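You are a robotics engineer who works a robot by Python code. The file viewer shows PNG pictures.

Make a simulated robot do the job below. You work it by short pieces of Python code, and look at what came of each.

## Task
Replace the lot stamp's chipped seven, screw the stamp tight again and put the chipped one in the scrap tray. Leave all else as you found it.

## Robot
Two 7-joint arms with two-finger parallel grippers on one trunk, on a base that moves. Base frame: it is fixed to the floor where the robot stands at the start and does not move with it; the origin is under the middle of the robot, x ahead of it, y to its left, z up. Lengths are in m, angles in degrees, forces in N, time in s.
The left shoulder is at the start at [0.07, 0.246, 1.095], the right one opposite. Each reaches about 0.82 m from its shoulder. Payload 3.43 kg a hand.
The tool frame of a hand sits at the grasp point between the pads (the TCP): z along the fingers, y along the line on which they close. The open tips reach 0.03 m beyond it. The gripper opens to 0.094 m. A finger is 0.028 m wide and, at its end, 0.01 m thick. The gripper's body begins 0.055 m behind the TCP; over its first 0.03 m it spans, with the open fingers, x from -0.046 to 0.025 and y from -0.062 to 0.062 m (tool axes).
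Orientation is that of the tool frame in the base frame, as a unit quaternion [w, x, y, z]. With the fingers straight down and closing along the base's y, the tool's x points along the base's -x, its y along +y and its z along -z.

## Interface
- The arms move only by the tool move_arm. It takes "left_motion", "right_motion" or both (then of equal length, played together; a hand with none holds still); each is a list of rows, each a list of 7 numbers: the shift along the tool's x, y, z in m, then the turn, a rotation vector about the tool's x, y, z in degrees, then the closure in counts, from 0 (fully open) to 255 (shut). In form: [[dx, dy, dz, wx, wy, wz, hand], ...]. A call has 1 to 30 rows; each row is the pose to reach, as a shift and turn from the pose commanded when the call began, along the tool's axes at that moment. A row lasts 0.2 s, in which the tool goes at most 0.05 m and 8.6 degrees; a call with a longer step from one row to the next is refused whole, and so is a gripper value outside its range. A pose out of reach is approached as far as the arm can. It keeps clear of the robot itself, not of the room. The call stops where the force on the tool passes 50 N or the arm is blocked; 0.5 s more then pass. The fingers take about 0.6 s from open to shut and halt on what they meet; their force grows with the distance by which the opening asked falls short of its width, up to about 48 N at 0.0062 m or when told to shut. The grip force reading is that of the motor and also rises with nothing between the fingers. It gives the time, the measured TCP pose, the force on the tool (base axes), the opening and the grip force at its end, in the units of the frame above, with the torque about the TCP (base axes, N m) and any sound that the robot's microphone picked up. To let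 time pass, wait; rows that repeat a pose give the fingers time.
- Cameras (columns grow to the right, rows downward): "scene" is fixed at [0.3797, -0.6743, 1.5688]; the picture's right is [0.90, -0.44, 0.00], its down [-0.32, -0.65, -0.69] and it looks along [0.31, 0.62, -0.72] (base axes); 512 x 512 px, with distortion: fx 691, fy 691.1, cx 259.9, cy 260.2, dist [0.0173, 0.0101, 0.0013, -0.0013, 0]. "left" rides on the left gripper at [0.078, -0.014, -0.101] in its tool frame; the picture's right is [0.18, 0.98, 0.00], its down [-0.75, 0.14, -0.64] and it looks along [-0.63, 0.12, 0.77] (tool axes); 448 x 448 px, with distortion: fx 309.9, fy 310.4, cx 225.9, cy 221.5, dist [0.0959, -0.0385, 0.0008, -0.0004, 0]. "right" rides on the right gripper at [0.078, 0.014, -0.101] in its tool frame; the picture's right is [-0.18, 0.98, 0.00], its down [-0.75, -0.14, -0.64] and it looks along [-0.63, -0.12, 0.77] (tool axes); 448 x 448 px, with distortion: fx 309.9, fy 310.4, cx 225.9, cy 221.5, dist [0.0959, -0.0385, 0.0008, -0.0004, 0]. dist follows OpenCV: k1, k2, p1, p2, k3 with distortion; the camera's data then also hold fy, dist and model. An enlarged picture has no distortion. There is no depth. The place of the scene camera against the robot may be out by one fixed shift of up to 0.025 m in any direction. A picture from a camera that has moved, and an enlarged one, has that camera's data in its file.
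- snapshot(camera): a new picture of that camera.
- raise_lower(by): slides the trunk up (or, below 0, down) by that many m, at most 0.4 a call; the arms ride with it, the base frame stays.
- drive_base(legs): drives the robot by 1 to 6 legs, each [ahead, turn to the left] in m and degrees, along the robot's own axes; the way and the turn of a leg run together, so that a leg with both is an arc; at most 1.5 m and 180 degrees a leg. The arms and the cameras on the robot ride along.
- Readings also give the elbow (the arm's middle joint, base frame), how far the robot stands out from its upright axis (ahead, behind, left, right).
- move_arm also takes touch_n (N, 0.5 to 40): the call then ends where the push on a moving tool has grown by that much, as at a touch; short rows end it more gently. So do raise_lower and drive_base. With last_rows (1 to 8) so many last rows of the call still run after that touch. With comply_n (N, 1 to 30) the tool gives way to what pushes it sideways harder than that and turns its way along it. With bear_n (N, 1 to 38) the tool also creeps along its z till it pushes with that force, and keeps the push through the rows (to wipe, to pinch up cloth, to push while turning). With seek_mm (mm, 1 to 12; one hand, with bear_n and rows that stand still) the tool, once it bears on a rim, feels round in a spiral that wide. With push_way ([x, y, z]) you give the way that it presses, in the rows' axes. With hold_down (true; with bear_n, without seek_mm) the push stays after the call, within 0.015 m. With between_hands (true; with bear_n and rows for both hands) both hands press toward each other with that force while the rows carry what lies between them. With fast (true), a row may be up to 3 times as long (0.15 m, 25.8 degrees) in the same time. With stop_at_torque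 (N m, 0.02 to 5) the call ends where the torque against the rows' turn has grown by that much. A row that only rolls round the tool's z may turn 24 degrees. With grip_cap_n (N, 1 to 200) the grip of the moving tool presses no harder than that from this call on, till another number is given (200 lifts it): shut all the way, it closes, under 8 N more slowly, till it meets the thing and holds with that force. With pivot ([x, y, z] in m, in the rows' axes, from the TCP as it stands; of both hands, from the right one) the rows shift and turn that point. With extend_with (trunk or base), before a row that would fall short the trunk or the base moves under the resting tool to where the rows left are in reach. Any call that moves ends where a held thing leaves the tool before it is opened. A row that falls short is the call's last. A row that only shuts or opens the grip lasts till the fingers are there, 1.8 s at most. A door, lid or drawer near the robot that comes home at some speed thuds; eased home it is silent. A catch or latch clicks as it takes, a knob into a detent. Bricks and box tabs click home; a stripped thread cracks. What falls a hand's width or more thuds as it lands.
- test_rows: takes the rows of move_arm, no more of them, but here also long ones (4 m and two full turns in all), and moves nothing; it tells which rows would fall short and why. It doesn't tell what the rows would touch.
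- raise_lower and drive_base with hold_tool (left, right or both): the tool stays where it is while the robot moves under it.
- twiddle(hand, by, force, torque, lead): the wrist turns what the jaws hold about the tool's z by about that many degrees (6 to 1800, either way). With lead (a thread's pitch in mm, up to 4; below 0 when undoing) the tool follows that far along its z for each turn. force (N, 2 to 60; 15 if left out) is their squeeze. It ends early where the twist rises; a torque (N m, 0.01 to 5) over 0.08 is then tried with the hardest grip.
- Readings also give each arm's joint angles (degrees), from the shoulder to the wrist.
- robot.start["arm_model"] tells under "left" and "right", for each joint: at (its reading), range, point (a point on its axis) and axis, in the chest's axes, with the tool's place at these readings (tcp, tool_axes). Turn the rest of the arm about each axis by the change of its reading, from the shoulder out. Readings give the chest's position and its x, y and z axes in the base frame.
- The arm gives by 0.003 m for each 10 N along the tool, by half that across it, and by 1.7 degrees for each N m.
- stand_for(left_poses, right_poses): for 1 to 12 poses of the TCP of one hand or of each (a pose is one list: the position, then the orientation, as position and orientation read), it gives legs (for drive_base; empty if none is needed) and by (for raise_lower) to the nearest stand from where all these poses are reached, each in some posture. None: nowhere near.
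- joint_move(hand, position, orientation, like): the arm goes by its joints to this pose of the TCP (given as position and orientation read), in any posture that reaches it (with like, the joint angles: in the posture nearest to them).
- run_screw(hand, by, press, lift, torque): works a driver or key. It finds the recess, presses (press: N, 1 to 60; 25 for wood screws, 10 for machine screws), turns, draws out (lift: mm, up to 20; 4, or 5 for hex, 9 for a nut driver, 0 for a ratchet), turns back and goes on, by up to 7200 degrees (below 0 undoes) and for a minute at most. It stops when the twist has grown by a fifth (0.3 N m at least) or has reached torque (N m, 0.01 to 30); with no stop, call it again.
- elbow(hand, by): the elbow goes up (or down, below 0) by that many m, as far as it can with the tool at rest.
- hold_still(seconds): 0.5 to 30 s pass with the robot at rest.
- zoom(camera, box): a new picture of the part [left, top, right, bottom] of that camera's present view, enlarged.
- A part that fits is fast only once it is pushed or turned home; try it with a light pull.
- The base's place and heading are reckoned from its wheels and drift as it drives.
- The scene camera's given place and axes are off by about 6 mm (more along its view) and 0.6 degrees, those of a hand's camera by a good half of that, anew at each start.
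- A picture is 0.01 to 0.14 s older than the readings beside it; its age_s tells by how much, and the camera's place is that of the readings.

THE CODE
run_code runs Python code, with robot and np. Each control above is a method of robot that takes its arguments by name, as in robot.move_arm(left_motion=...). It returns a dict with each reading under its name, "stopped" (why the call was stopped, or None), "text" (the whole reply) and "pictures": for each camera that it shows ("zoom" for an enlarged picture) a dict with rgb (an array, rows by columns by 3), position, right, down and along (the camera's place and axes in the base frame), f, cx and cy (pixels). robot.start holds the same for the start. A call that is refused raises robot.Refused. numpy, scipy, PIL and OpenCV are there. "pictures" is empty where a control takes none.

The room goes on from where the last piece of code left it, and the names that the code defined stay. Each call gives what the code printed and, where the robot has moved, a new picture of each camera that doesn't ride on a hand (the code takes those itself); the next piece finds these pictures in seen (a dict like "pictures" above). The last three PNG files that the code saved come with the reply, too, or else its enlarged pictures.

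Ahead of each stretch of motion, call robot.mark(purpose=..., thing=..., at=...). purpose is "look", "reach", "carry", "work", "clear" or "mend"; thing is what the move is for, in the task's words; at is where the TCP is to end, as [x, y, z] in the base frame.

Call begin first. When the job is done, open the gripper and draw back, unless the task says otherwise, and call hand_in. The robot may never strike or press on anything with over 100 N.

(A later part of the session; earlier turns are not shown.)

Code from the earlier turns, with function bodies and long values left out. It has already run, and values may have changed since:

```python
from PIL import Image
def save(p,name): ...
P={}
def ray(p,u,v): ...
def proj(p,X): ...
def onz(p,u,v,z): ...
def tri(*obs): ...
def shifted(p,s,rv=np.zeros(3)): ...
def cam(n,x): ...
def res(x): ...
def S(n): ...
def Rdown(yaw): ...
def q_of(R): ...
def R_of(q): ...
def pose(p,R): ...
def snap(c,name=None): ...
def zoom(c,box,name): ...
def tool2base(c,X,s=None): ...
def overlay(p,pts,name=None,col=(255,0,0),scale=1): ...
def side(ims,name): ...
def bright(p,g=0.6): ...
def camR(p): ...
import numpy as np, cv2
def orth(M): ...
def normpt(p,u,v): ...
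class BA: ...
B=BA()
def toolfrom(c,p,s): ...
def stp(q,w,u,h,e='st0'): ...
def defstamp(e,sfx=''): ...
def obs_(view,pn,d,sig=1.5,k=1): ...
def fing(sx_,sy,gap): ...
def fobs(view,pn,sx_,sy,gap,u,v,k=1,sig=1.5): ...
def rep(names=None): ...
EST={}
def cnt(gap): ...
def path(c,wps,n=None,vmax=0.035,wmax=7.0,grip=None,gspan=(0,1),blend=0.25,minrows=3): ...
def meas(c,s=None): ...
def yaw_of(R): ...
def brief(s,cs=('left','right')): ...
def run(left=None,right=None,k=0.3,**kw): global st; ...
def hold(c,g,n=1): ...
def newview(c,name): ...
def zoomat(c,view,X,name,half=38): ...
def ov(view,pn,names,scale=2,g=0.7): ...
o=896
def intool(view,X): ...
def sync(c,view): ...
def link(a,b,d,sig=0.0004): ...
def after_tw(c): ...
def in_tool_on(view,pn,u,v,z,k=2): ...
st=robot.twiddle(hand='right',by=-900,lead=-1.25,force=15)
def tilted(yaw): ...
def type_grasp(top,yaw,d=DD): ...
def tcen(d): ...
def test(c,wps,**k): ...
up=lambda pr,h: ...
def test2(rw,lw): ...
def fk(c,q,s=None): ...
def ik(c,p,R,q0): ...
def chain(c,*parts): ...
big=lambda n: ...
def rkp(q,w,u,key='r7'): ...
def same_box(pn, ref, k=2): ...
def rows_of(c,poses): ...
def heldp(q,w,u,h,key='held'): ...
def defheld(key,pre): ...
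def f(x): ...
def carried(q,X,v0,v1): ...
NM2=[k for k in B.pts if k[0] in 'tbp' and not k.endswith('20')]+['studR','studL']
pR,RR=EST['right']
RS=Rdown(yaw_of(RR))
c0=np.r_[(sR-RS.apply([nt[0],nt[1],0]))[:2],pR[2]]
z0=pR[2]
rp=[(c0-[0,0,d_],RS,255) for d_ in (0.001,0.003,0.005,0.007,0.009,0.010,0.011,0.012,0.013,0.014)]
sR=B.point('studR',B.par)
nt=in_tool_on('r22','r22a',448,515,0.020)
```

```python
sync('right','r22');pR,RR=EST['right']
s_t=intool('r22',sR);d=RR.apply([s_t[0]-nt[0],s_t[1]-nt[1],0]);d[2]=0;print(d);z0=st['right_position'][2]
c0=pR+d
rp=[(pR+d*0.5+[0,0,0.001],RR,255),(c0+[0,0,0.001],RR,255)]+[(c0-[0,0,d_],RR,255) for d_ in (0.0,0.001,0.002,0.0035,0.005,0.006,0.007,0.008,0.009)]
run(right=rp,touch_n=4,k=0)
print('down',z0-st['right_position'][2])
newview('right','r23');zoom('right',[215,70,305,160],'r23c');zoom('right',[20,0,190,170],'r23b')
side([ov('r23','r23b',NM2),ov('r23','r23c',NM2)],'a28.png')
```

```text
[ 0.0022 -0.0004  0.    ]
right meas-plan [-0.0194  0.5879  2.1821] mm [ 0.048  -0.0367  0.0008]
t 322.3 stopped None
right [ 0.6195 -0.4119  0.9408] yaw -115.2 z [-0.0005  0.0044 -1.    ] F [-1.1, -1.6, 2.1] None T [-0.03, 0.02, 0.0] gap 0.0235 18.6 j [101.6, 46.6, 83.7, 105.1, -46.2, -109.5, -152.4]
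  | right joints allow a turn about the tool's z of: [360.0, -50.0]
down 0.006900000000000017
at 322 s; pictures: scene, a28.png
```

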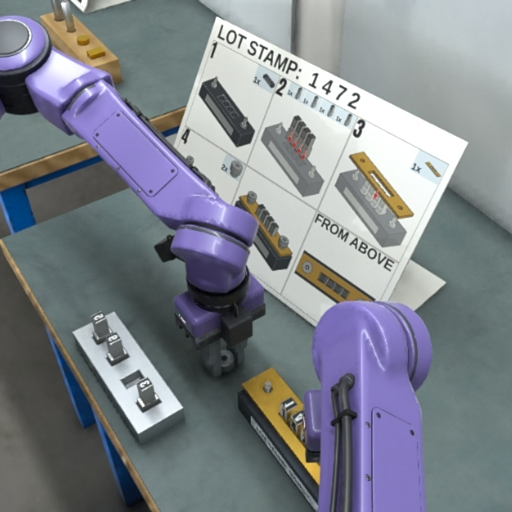

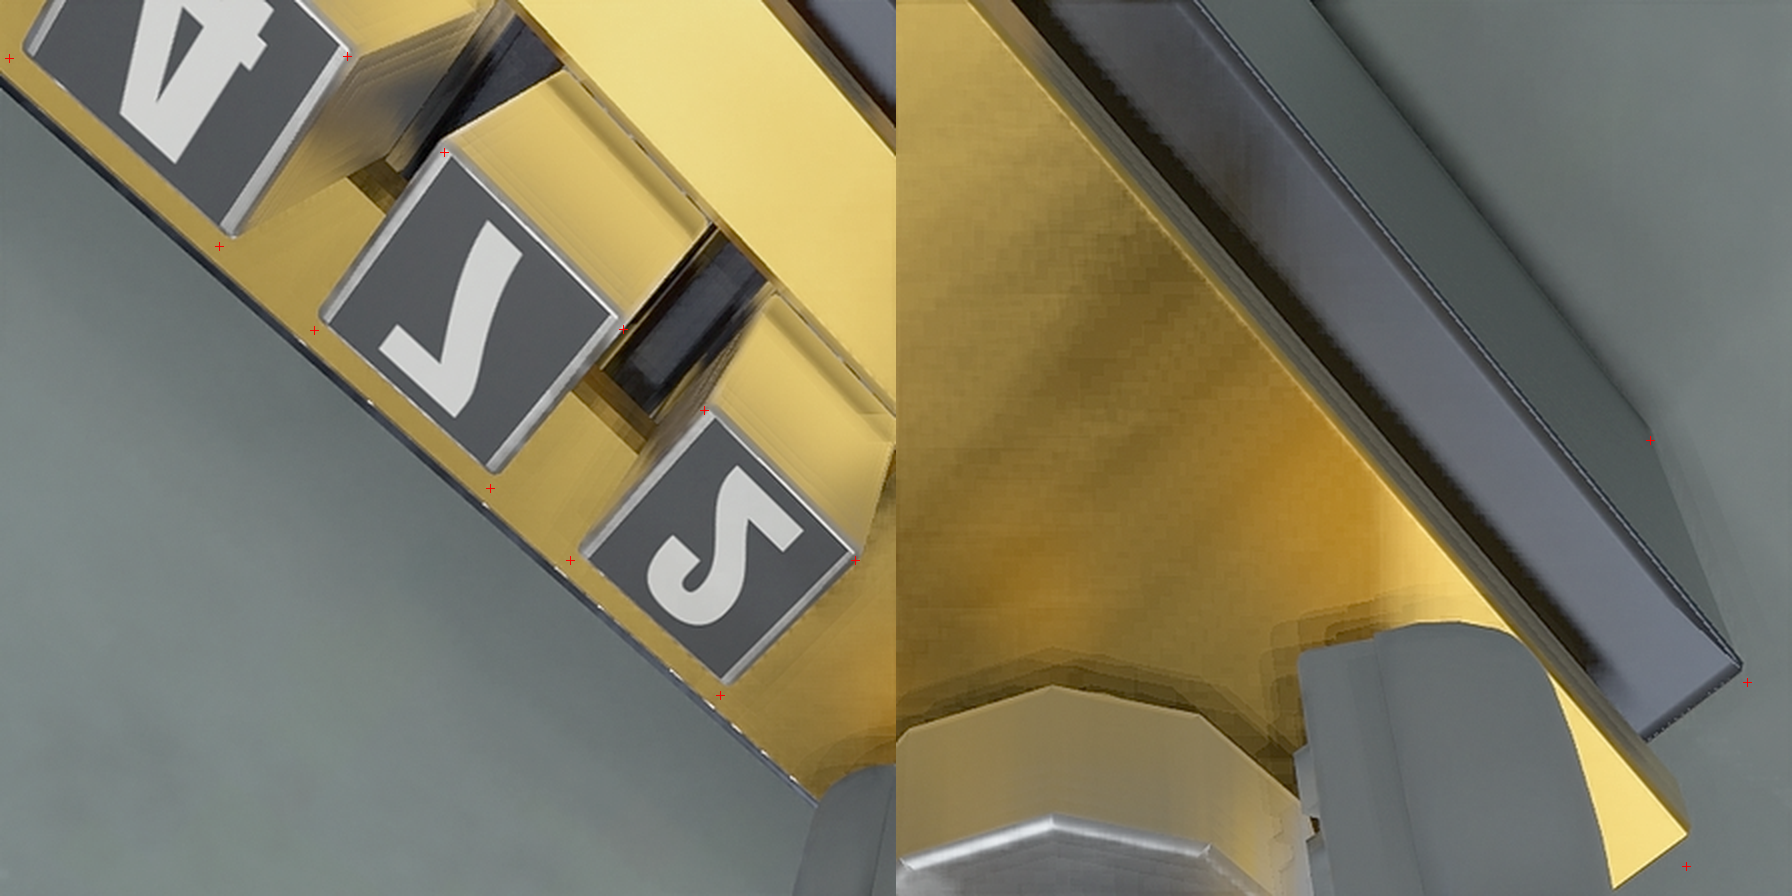

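```python
robot.mark(purpose='work',thing='right thumb nut: screw tight',at=list(B.point('nR',B.par)+[0,0,0.02]))
st=robot.twiddle(hand='right',by=900,lead=1.25,force=15)
brief(st,('right',));after_tw('right')
newview('right','r24');save(P['r24'],'r24.png');zoomat('right','r24',tool2base('right',[0,0,0.028]),'r24a',half=60)
zoom('scene',[300,427,385,512],'s24')
side([ov('r24','r24a',NM2+['nR']),ov('s','s24',['nR','pBR','btBR']).resize((896,896))],'a29.png')
```

```text
t 374.1 stopped None
right [ 0.6198 -0.4126  0.936 ] yaw 63.9 z [-0.0045 -0.0004 -1.    ] F [0.6, 0.2, 0.1] [-0.14, -0.27, 0.16] T [0.04, 0.04, 0.01] gap 0.0366 0.0 j [134.0, 33.8, 43.7, 105.2, -35.1, -78.9, 7.0]
  | fingers rolled: 900.0
  | strokes: 6
at 374 s; pictures: scene, r24.png, a29.png
```

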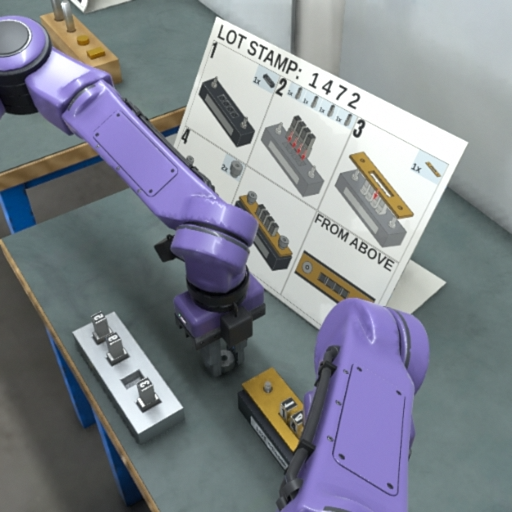

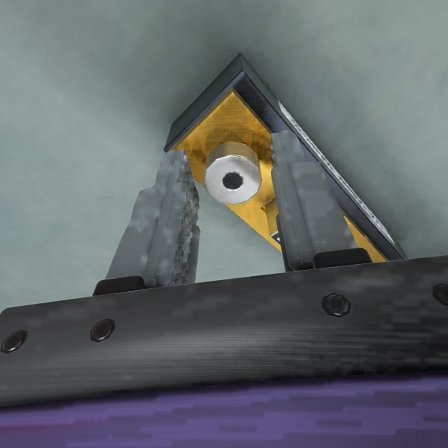

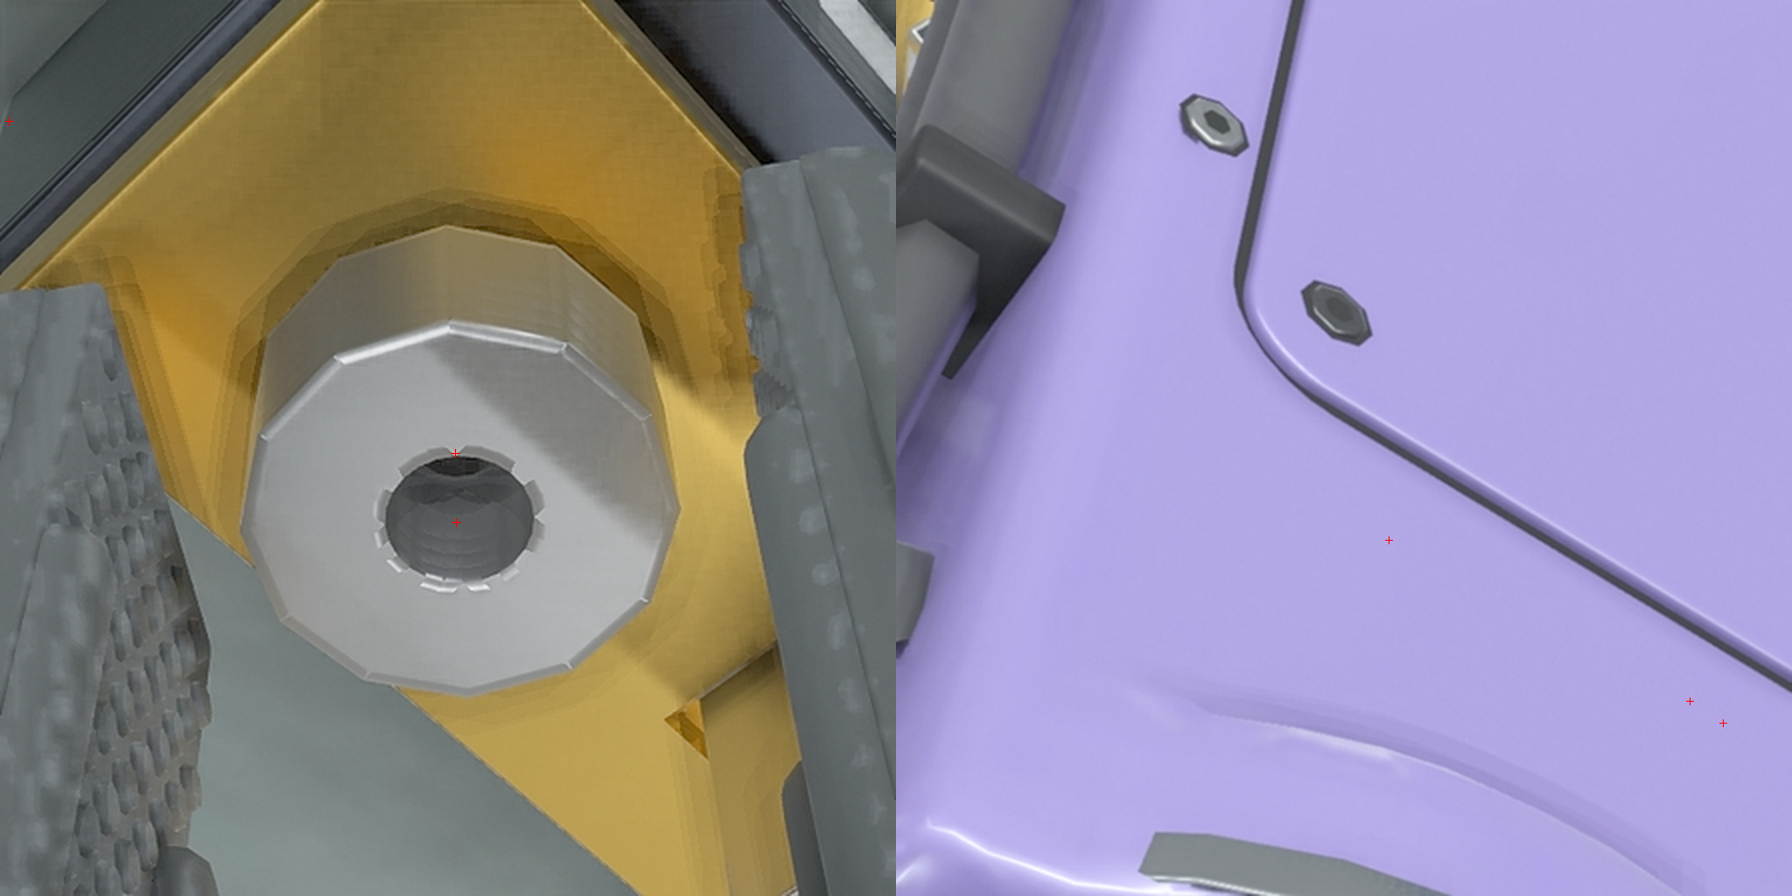

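```python
st=robot.twiddle(hand='right',by=1000,lead=1.25,force=15,torque=0.45)
brief(st,('right',));after_tw('right')
newview('right','r25');save(P['r25'],'r25.png');zoomat('right','r25',tool2base('right',[0,0,0.028]),'r25a',half=60)
zoom('scene',[225,352,385,512],'s25')
side([ov('r25','r25a',NM2+['nR']),ov('s','s25',['nR','pBR','btBR','pFL','btFL','studL']).resize((896,896))],'a30.png')
```

```text
t 447.4 stopped it turns too hard, or the strokes slip, at about 0.40 N m
right [ 0.6206 -0.4126  0.9322] yaw -20.0 z [-0.0197  0.0035 -0.9998] F [-0.4, 0.1, 0.2] [0.15, 0.02, 0.09] T [-0.01, 0.01, 0.04] gap 0.0376 0.1 j [147.9, 12.1, 21.0, 104.8, -10.0, -60.6, 65.1]
  | fingers rolled: 773.0
  | strokes: 8
  | stopped: it turns too hard, or the strokes slip, at about 0.40 N m
at 447 s; pictures: scene, r25.png, a30.png
```

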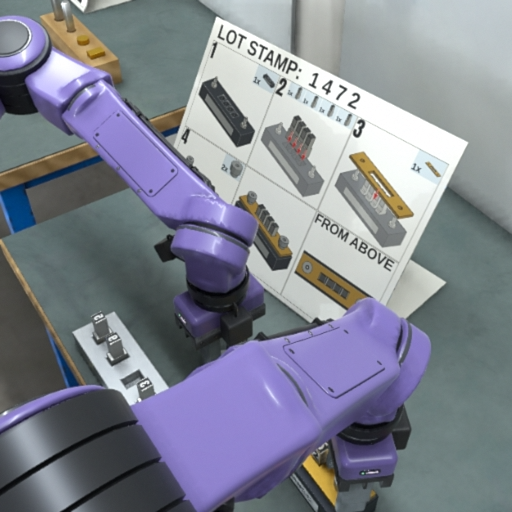

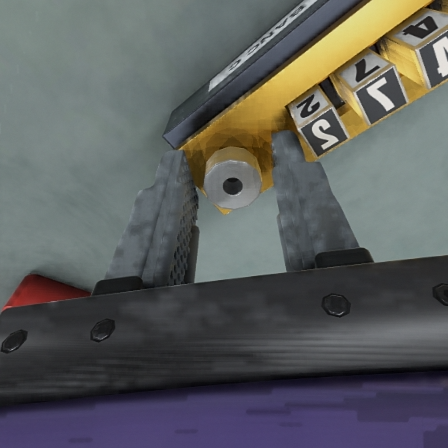

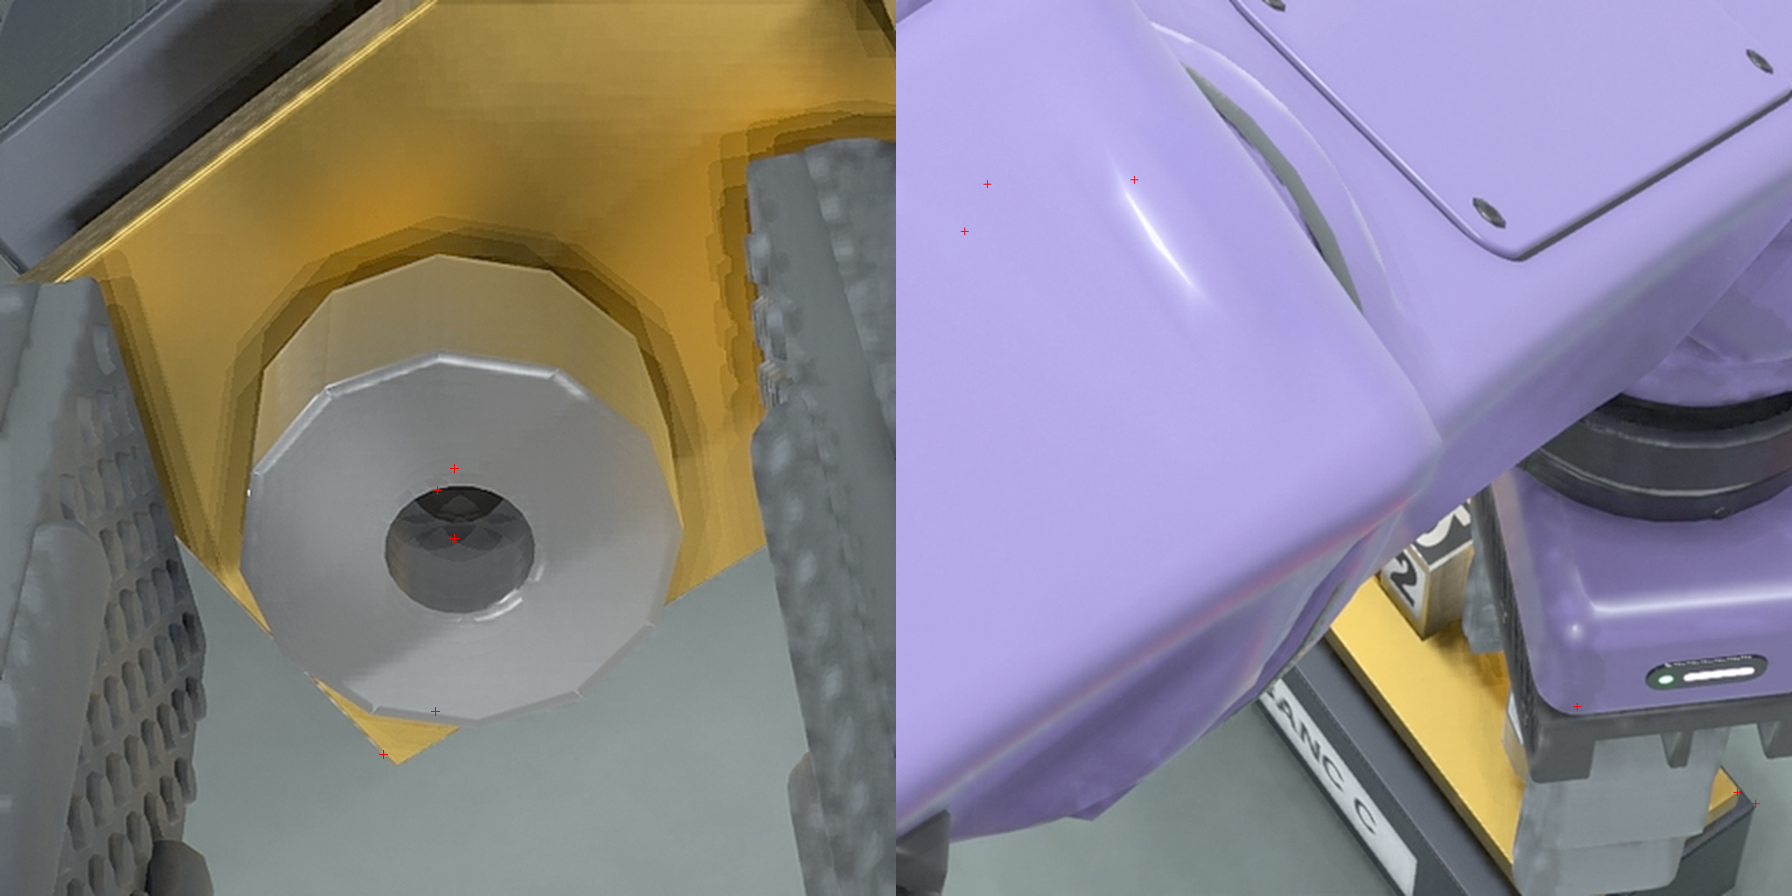

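```python
sL=B.point('studL',B.par);pR,RR=EST['right'];pL,RL=EST['left'];RS=Rdown(280)
ntL=in_tool_on('l23','l23a',1329-o,438,0.0195)
robot.mark(purpose='carry',thing='left thumb nut onto its stud',at=list(sL+[0,0,0.034]))
rp=chain('right',([(pR+[0,0,0.04],RR),(np.array([0.58,-0.52,1.03]),Rdown(-10)),(np.array([0.53,-0.64,1.08]),Rdown(0))],dict(n=13,grip=0,gspan=(0.35,1))))
tg=sL-RS.apply([ntL[0],ntL[1],0])+[0,0,0.0435]
lp=path('left',[(pL+[0,0,0.035],RL),(np.array([0.59,-0.215,0.96]),RS),(tg+[0,0,0.011],RS)],n=8)
lp+=[(tg+[0,0,d_],RS,255) for d_ in (0.007,0.004,0.002,0.001,0.0)]
t_=robot.test_rows(left_motion=rows_of('left',lp),right_motion=rows_of('right',rp))['text'];print(t_)
if t_.startswith('every'):
    run(left=lp,right=rp,k=0)
    newview('left','l24');save(P['l24'],'l24.png');zoomat('left','l24',tool2base('left',[0,0,0.028]),'l24a',half=60);zoom('left',[180,45,310,175],'l24b');zoom('left',[175,180,275,280],'l24c')
    zoom('scene',[300,427,385,512],'s26');zoom('scene',[225,335,310,420],'s27')
    side([ov('l24','l24b',NM2),ov('l24','l24c',NM2)],'a31.png');side([big('s_c'),big('s26')],'b31.png')
```

```text
every row is in reach
left meas-plan [0.237  0.9993 1.6911] mm [-0.0141  0.1615  0.2274]
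right meas-plan [-0.1 -1.7 -0.6] mm [ 0.     -0.2292  0.2292]
t 450.6 stopped None
left [ 0.6029 -0.2676  0.9535] yaw -79.8 z [-0.0028 -0.0003 -1.    ] F [-0.6, 0.5, -1.1] None T [0.03, 0.01, 0.01] gap 0.0234 19.6 j [109.2, 13.7, 78.0, 90.0, 77.9, 100.0, 143.6]
right [ 0.5299 -0.6417  1.0794] yaw 0.2 z [ 0.004  0.    -1.   ] F [-0.3, -0.6, -0.2] None T [0.0, 0.0, 0.0] gap 0.0939 0.0 j [170.8, 76.1, 33.0, 109.9, -18.0, -135.1, 77.4]
  | left joints allow a turn about the tool's z of: [310.0, -30.0]
  | right joints allow a turn about the tool's z of: [90.0, -270.0]
at 451 s; pictures: scene, l24.png, a31.png, b31.png
```

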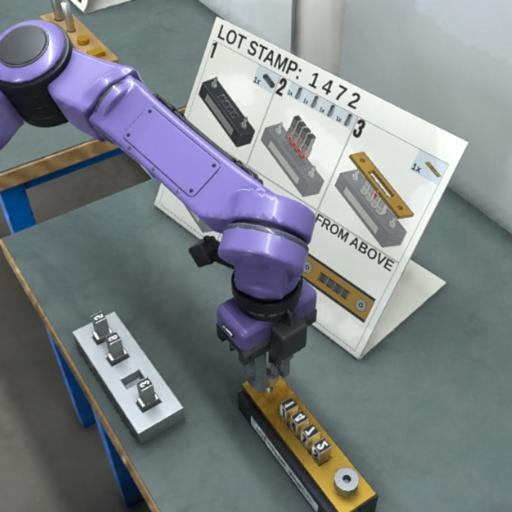

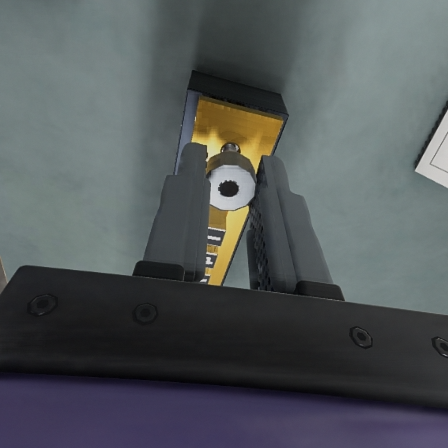

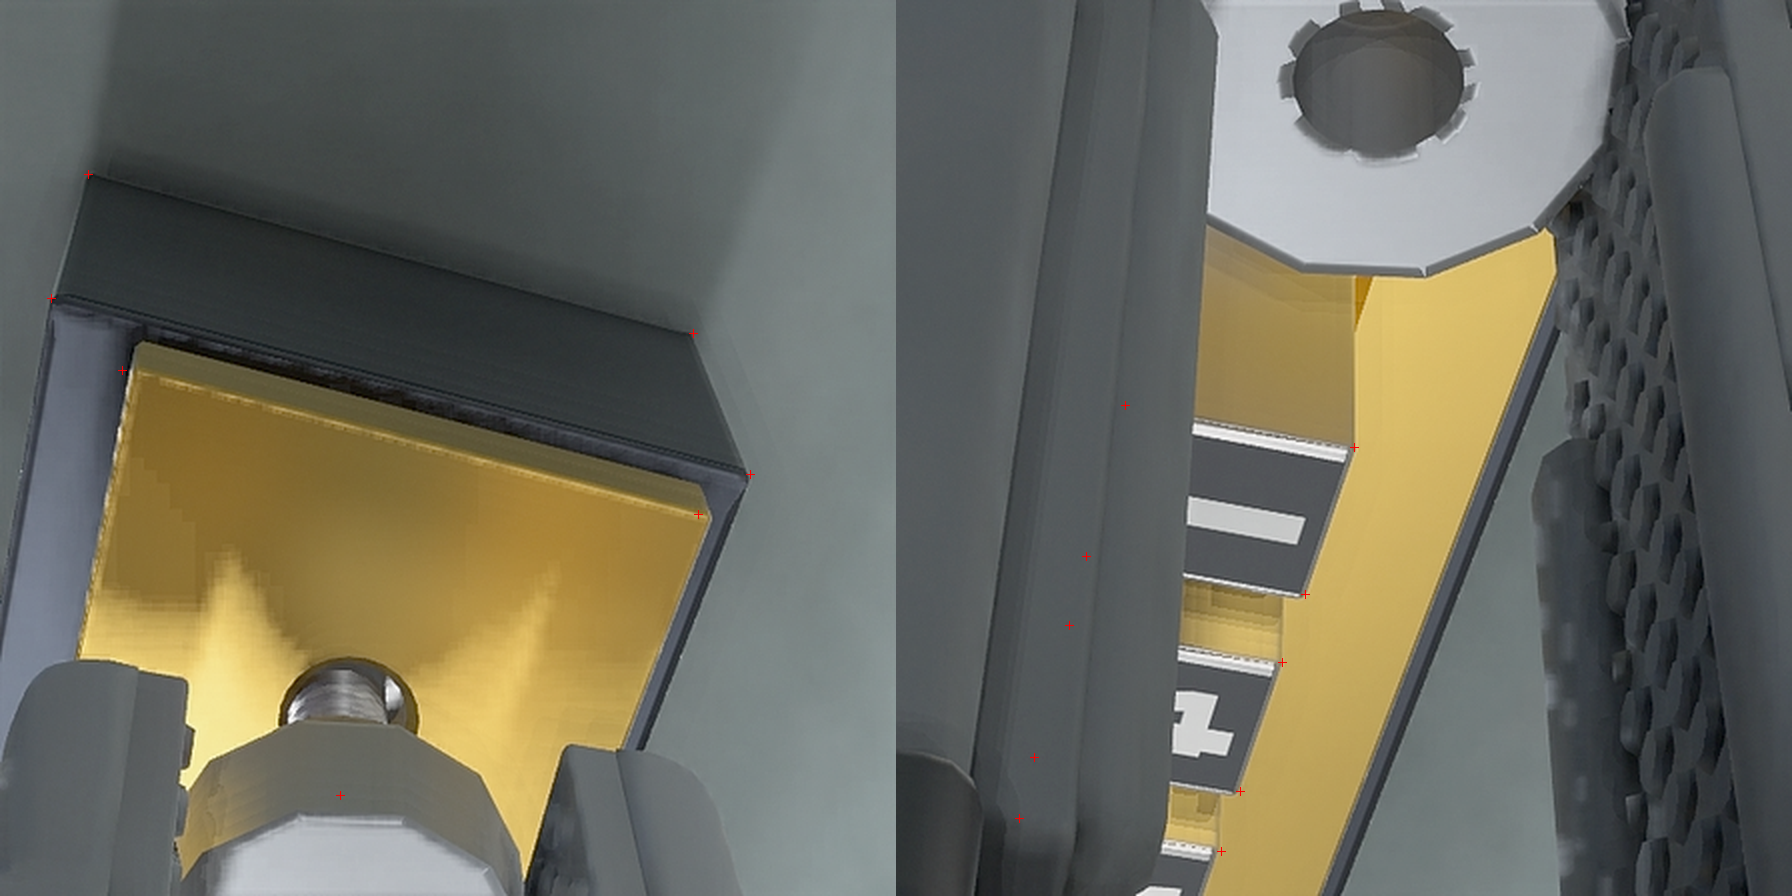

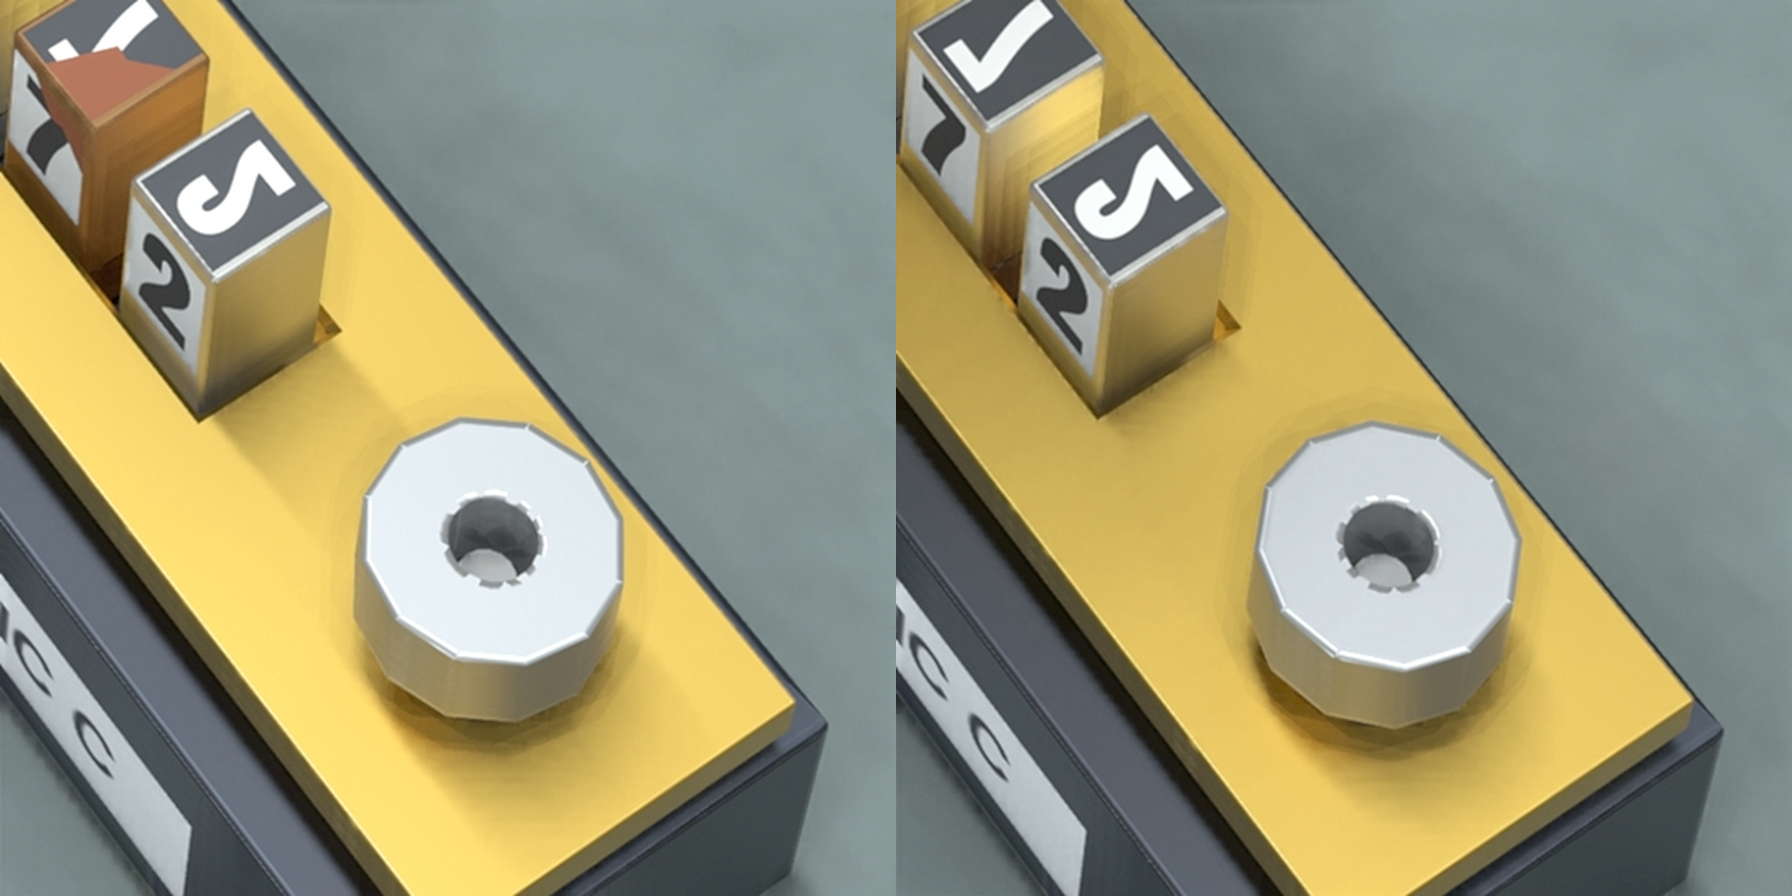

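```python
obs_('l24','l24b',dict(bbFL=(90,174),bbBL=(691,334),btFL=(52,298),btBL=(749,476)),k=2)
obs_('l24','l24c',dict(t1BL=(1353-o,450),t1BR=(1304-o,597),t4BL=(1280-o,664),t4BR=(1238-o,793)),k=2,sig=3)
B.solve();sL=B.point('studL',B.par)
ntL=in_tool_on('l24','l24c',1379-o,81,0.0195);print('stud in tool',intool('l24',sL),'nut',ntL,'tool z',B.toolpose('l24',B.par)[1][:,2]);print(B.toolpose('l24',B.par)[0],EST['left'][0])
side([ov('s','s27',['studL','pFL','btFL'])],'a32.png')
```

```text
rms 0.53 cost 98.9
  big l20 t4FR [ 0.9 -2.9]
  big l20 t2BL [-0.8  2.9]
stud in tool [-0.0008  0.0003  0.0441] nut [-0.0006 -0.0001  0.0195] tool z [-0.001   0.0002 -1.    ]
[ 0.6023 -0.2685  0.9524] [ 0.6027 -0.2686  0.9518]
at 451 s; pictures: a32.png
```

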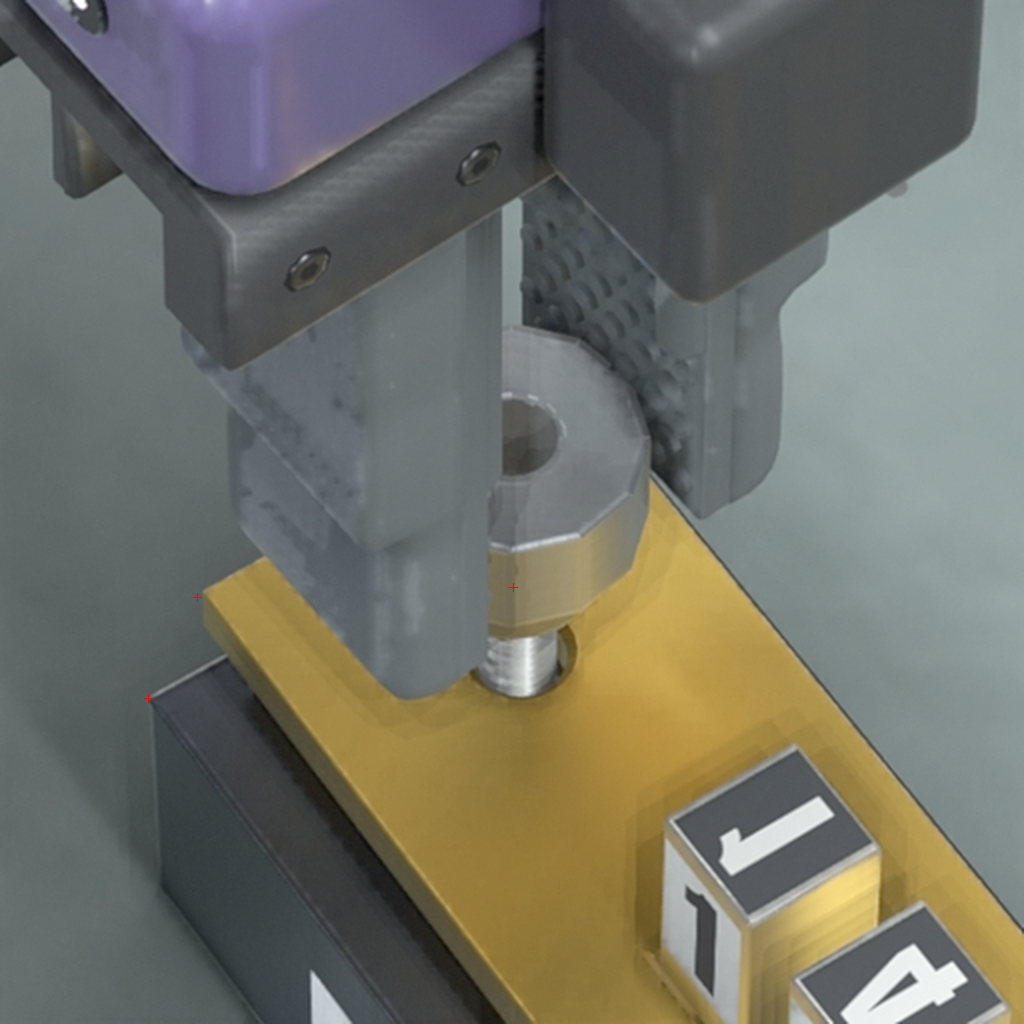

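```python
sync('left','l24');pL,RL=EST['left'];s_t=intool('l24',sL);d=RL.apply([s_t[0]-ntL[0],s_t[1]-ntL[1],0]);d[2]=0;c0=pL+d*0.7;z0=pL[2]
lp=[(c0-[0,0,d_],RL,255) for d_ in (0.002,0.004,0.005,0.0065,0.008,0.0095,0.011,0.012,0.013)]
run(left=lp,touch_n=4,k=0)
down=z0-st['left_position'][2];print('down',down)
if down>0.009:
    robot.mark(purpose='work',thing='left thumb nut: screw tight',at=list(B.point('nL',B.par)+[0,0,0.02]))
    st=robot.twiddle(hand='left',by=900,lead=1.25,force=15)
    brief(st,('left',));after_tw('left')
newview('left','l25');zoomat('left','l25',tool2base('left',[0,0,0.028]),'l25a',half=60);zoom('scene',[230,360,315,445],'s28')
side([ov('l25','l25a',NM2+['nL']),ov('s','s28',['nL','pFL','btFL']).resize((896,896))],'a33.png')
```

```text
left meas-plan [-0.1998  1.1497  2.1778] mm [-0.0089 -0.0546  0.1015]
t 453.1 stopped stopped in row 9 (left hand): the force on the tool changed by as much as was asked; the commanded pose now lies on the row's line, as far along as the tool got
left [ 0.6024 -0.2674  0.9416] yaw -79.8 z [ 0.  0. -1.] F [-0.2, -0.1, 0.7] None T [-0.02, 0.0, 0.01] gap 0.0234 19.1 j [108.1, 13.6, 77.5, 90.2, 77.3, 98.8, 144.4]
  | left joints allow a turn about the tool's z of: [310.0, -30.0]
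  | stopped in row 9 (left hand): the force on the tool changed by as much as was asked; the commanded pose now lies on the row's line, as far along as the tool got
down 0.01082221900050584
t 501.2 stopped None
left [ 0.6036 -0.2694  0.9389] yaw 100.1 z [ 0.0064 -0.008  -0.9999] F [-0.3, 0.3, 1.2] [-0.09, 0.1, -0.05] T [-0.02, -0.01, 0.02] gap 0.0378 0.1 j [111.4, 12.8, 73.5, 90.5, 82.7, 93.9, -34.5]
  | fingers rolled: 900.0
  | strokes: 6
at 501 s; pictures: scene, a33.png
```

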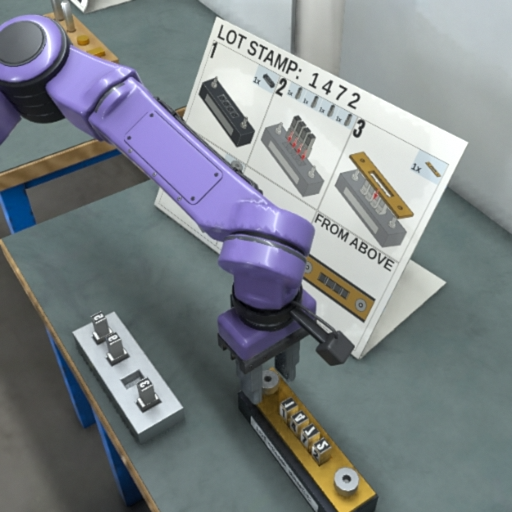

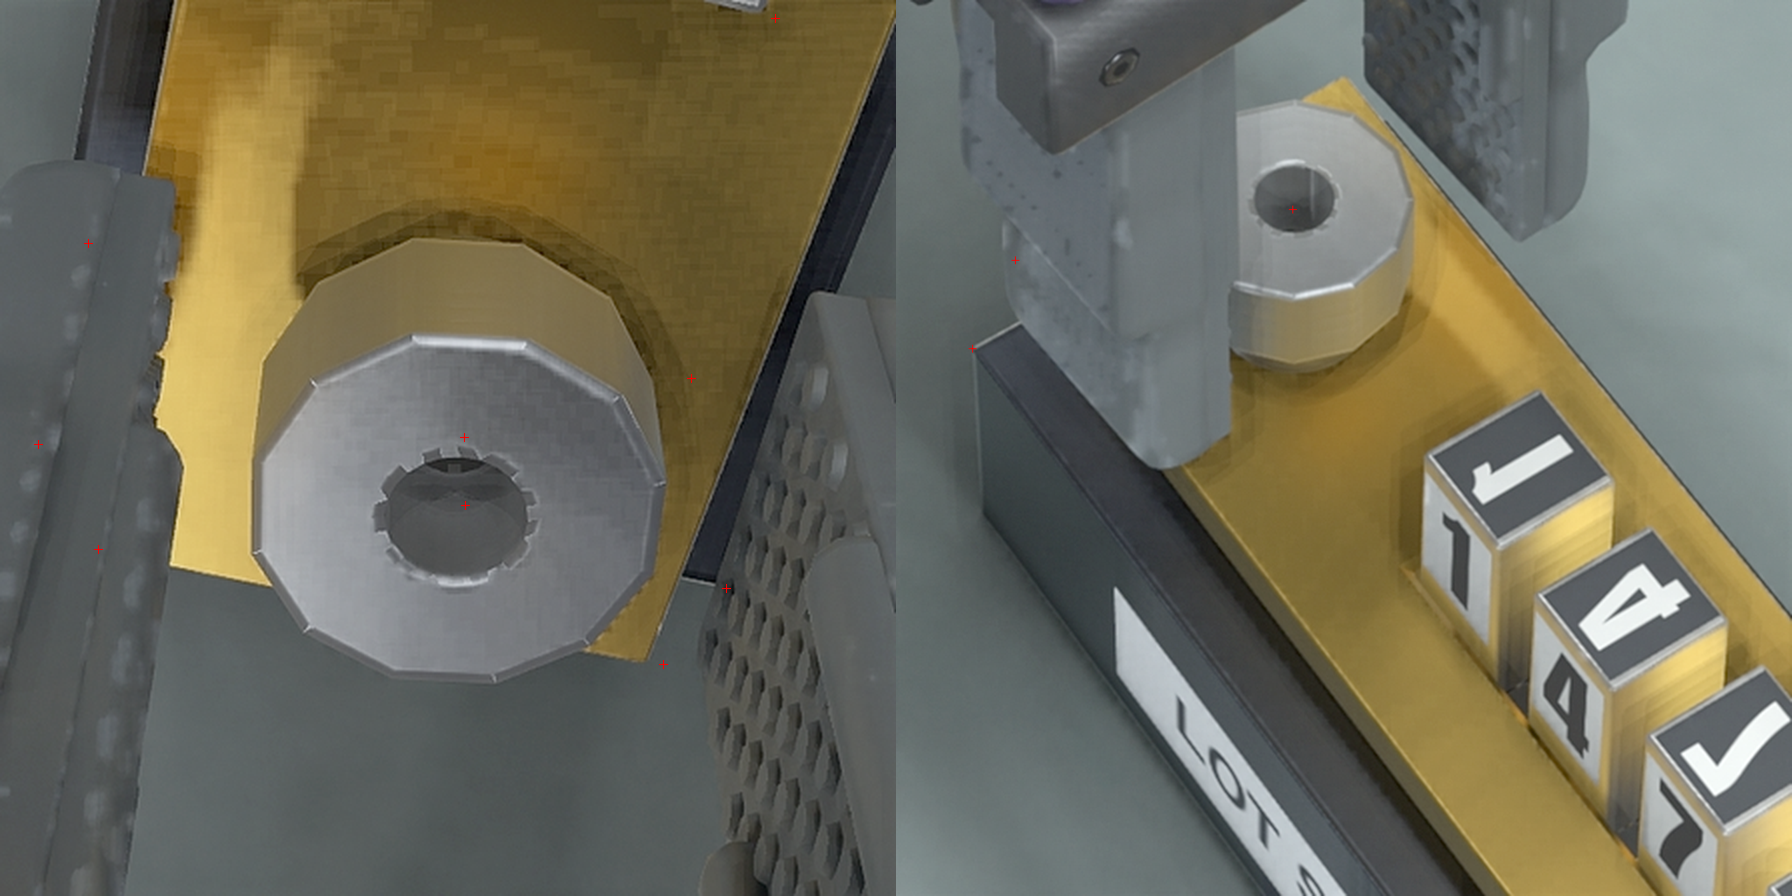

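```python
st=robot.twiddle(hand='left',by=1000,lead=1.25,force=15,torque=0.45)
brief(st,('left',));after_tw('left')
newview('left','l26');zoomat('left','l26',tool2base('left',[0,0,0.028]),'l26a',half=60);zoom('scene',[230,360,315,445],'s29')
side([ov('l26','l26a',NM2+['nL']),ov('s','s29',['nL','pFL','btFL']).resize((896,896))],'a34.png')
```

```text
t 579.2 stopped it turns too hard, or the strokes slip, at about 0.40 N m
left [ 0.6036 -0.2698  0.934 ] yaw 116.4 z [ 0.0039 -0.0165 -0.9999] F [0.1, 0.2, 0.1] [-0.03, -0.2, 0.01] T [-0.02, 0.01, 0.03] gap 0.0375 0.1 j [110.3, 13.4, 74.0, 90.9, 81.9, 93.5, -17.7]
  | fingers rolled: 865.0
  | strokes: 9
  | stopped: it turns too hard, or the strokes slip, at about 0.40 N m
at 579 s; pictures: scene, a34.png
```

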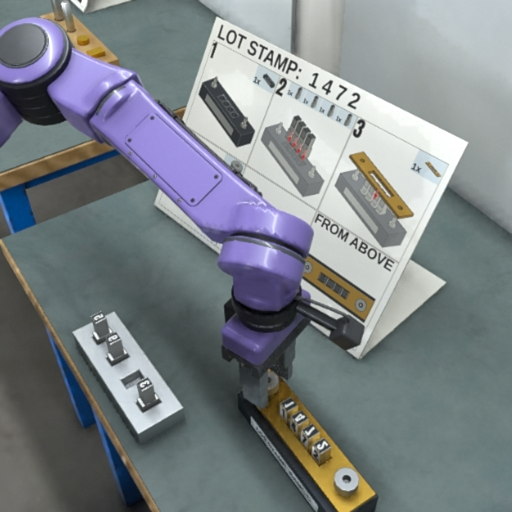

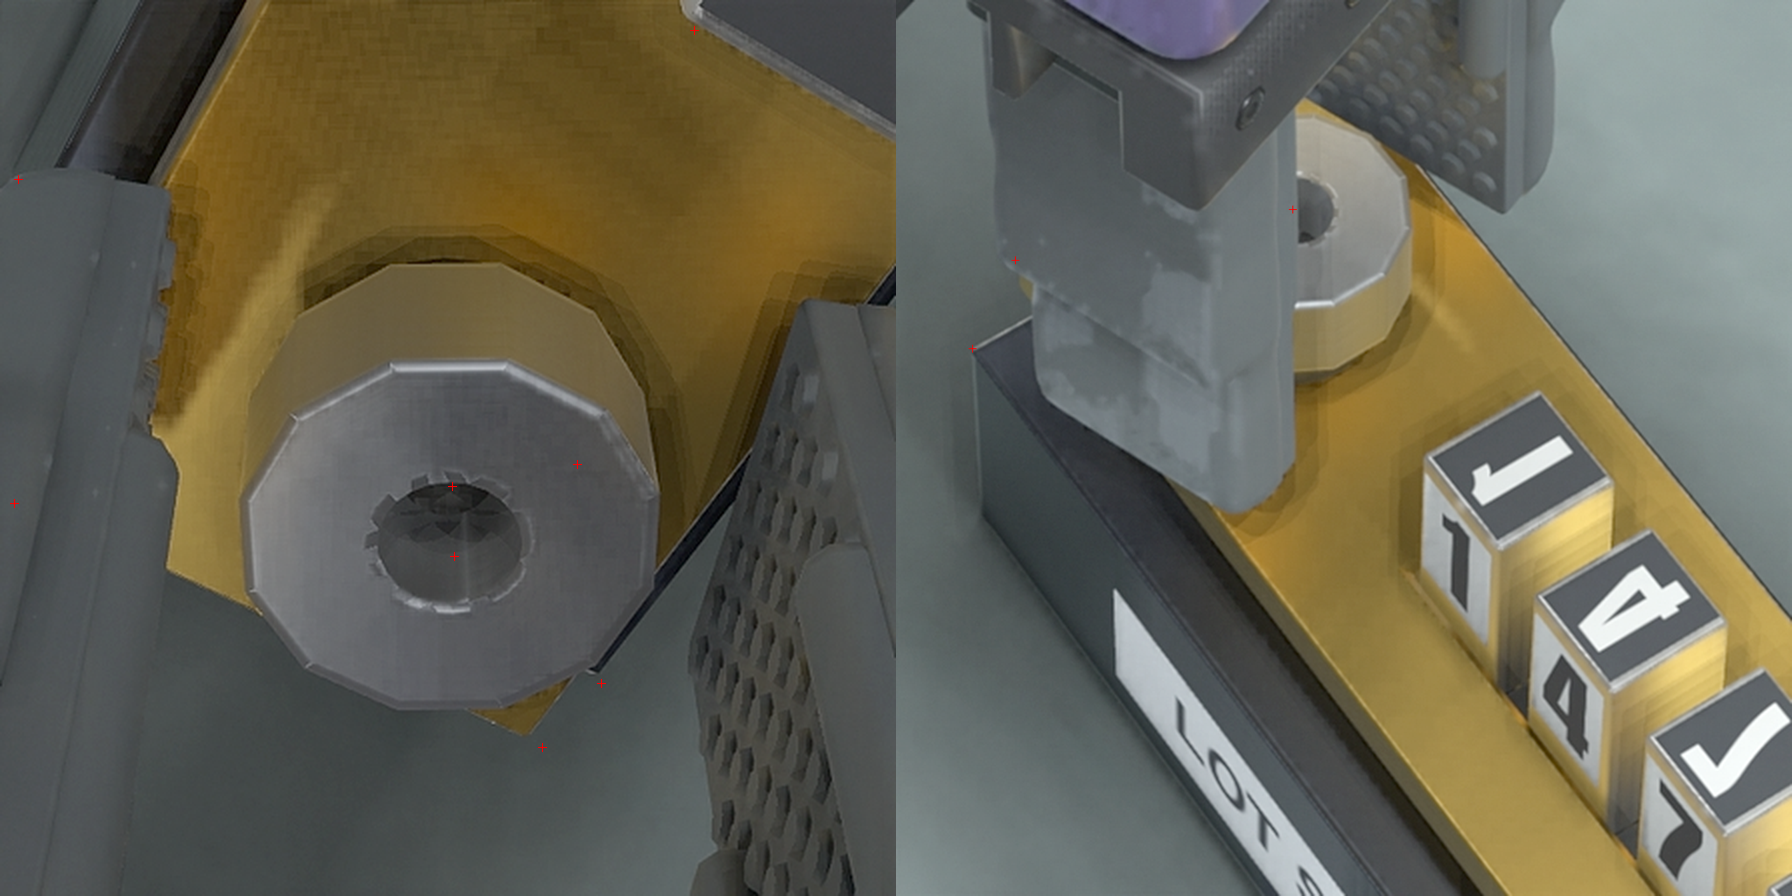

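```python
pL,RL=EST['left']
robot.mark(purpose='clear',thing='lot stamp',at=[0.50,-0.04,1.07])
lp=chain('left',([(pL+[0,0,0.045],RL),(np.array([0.56,-0.18,1.04]),Rdown(110)),(np.array([0.50,-0.04,1.07]),Rdown(105))],dict(n=12,grip=0,gspan=(0.35,1))))
run(left=lp)
zoom('scene',[225,352,385,512],'sF');zoom('scene',[230,360,315,445],'sFa');zoom('scene',[60,300,200,450],'sFr')
newview('right','rF');zoomat('right','rF',[0.715,-0.657,0.88],'rFa',half=90)
side([big('s_stamp'),big('sF')],'f1.png');side([big('s_a'),big('sFa')],'f2.png');side([Image.fromarray(P[n]['rgb']) for n in('s_rack','sFr','rF','rFa')],'f3.png')
```

```text
left meas-plan [-0.8  1.3  0.8] mm [-0.1607 -0.0212 -0.0463]
t 582.1 stopped None
left [ 0.4992 -0.0387  1.0708] yaw 105.0 z [ 0.0004 -0.0028 -1.    ] F [0.2, 0.4, 0.1] None T [-0.02, 0.0, -0.02] gap 0.0936 0.0 j [139.8, 60.4, 70.5, 124.9, 82.7, 119.6, -52.3]
  | left joints allow a turn about the tool's z of: [120.0, -220.0]
at 582 s; pictures: scene, f1.png, f2.png, f3.png
```

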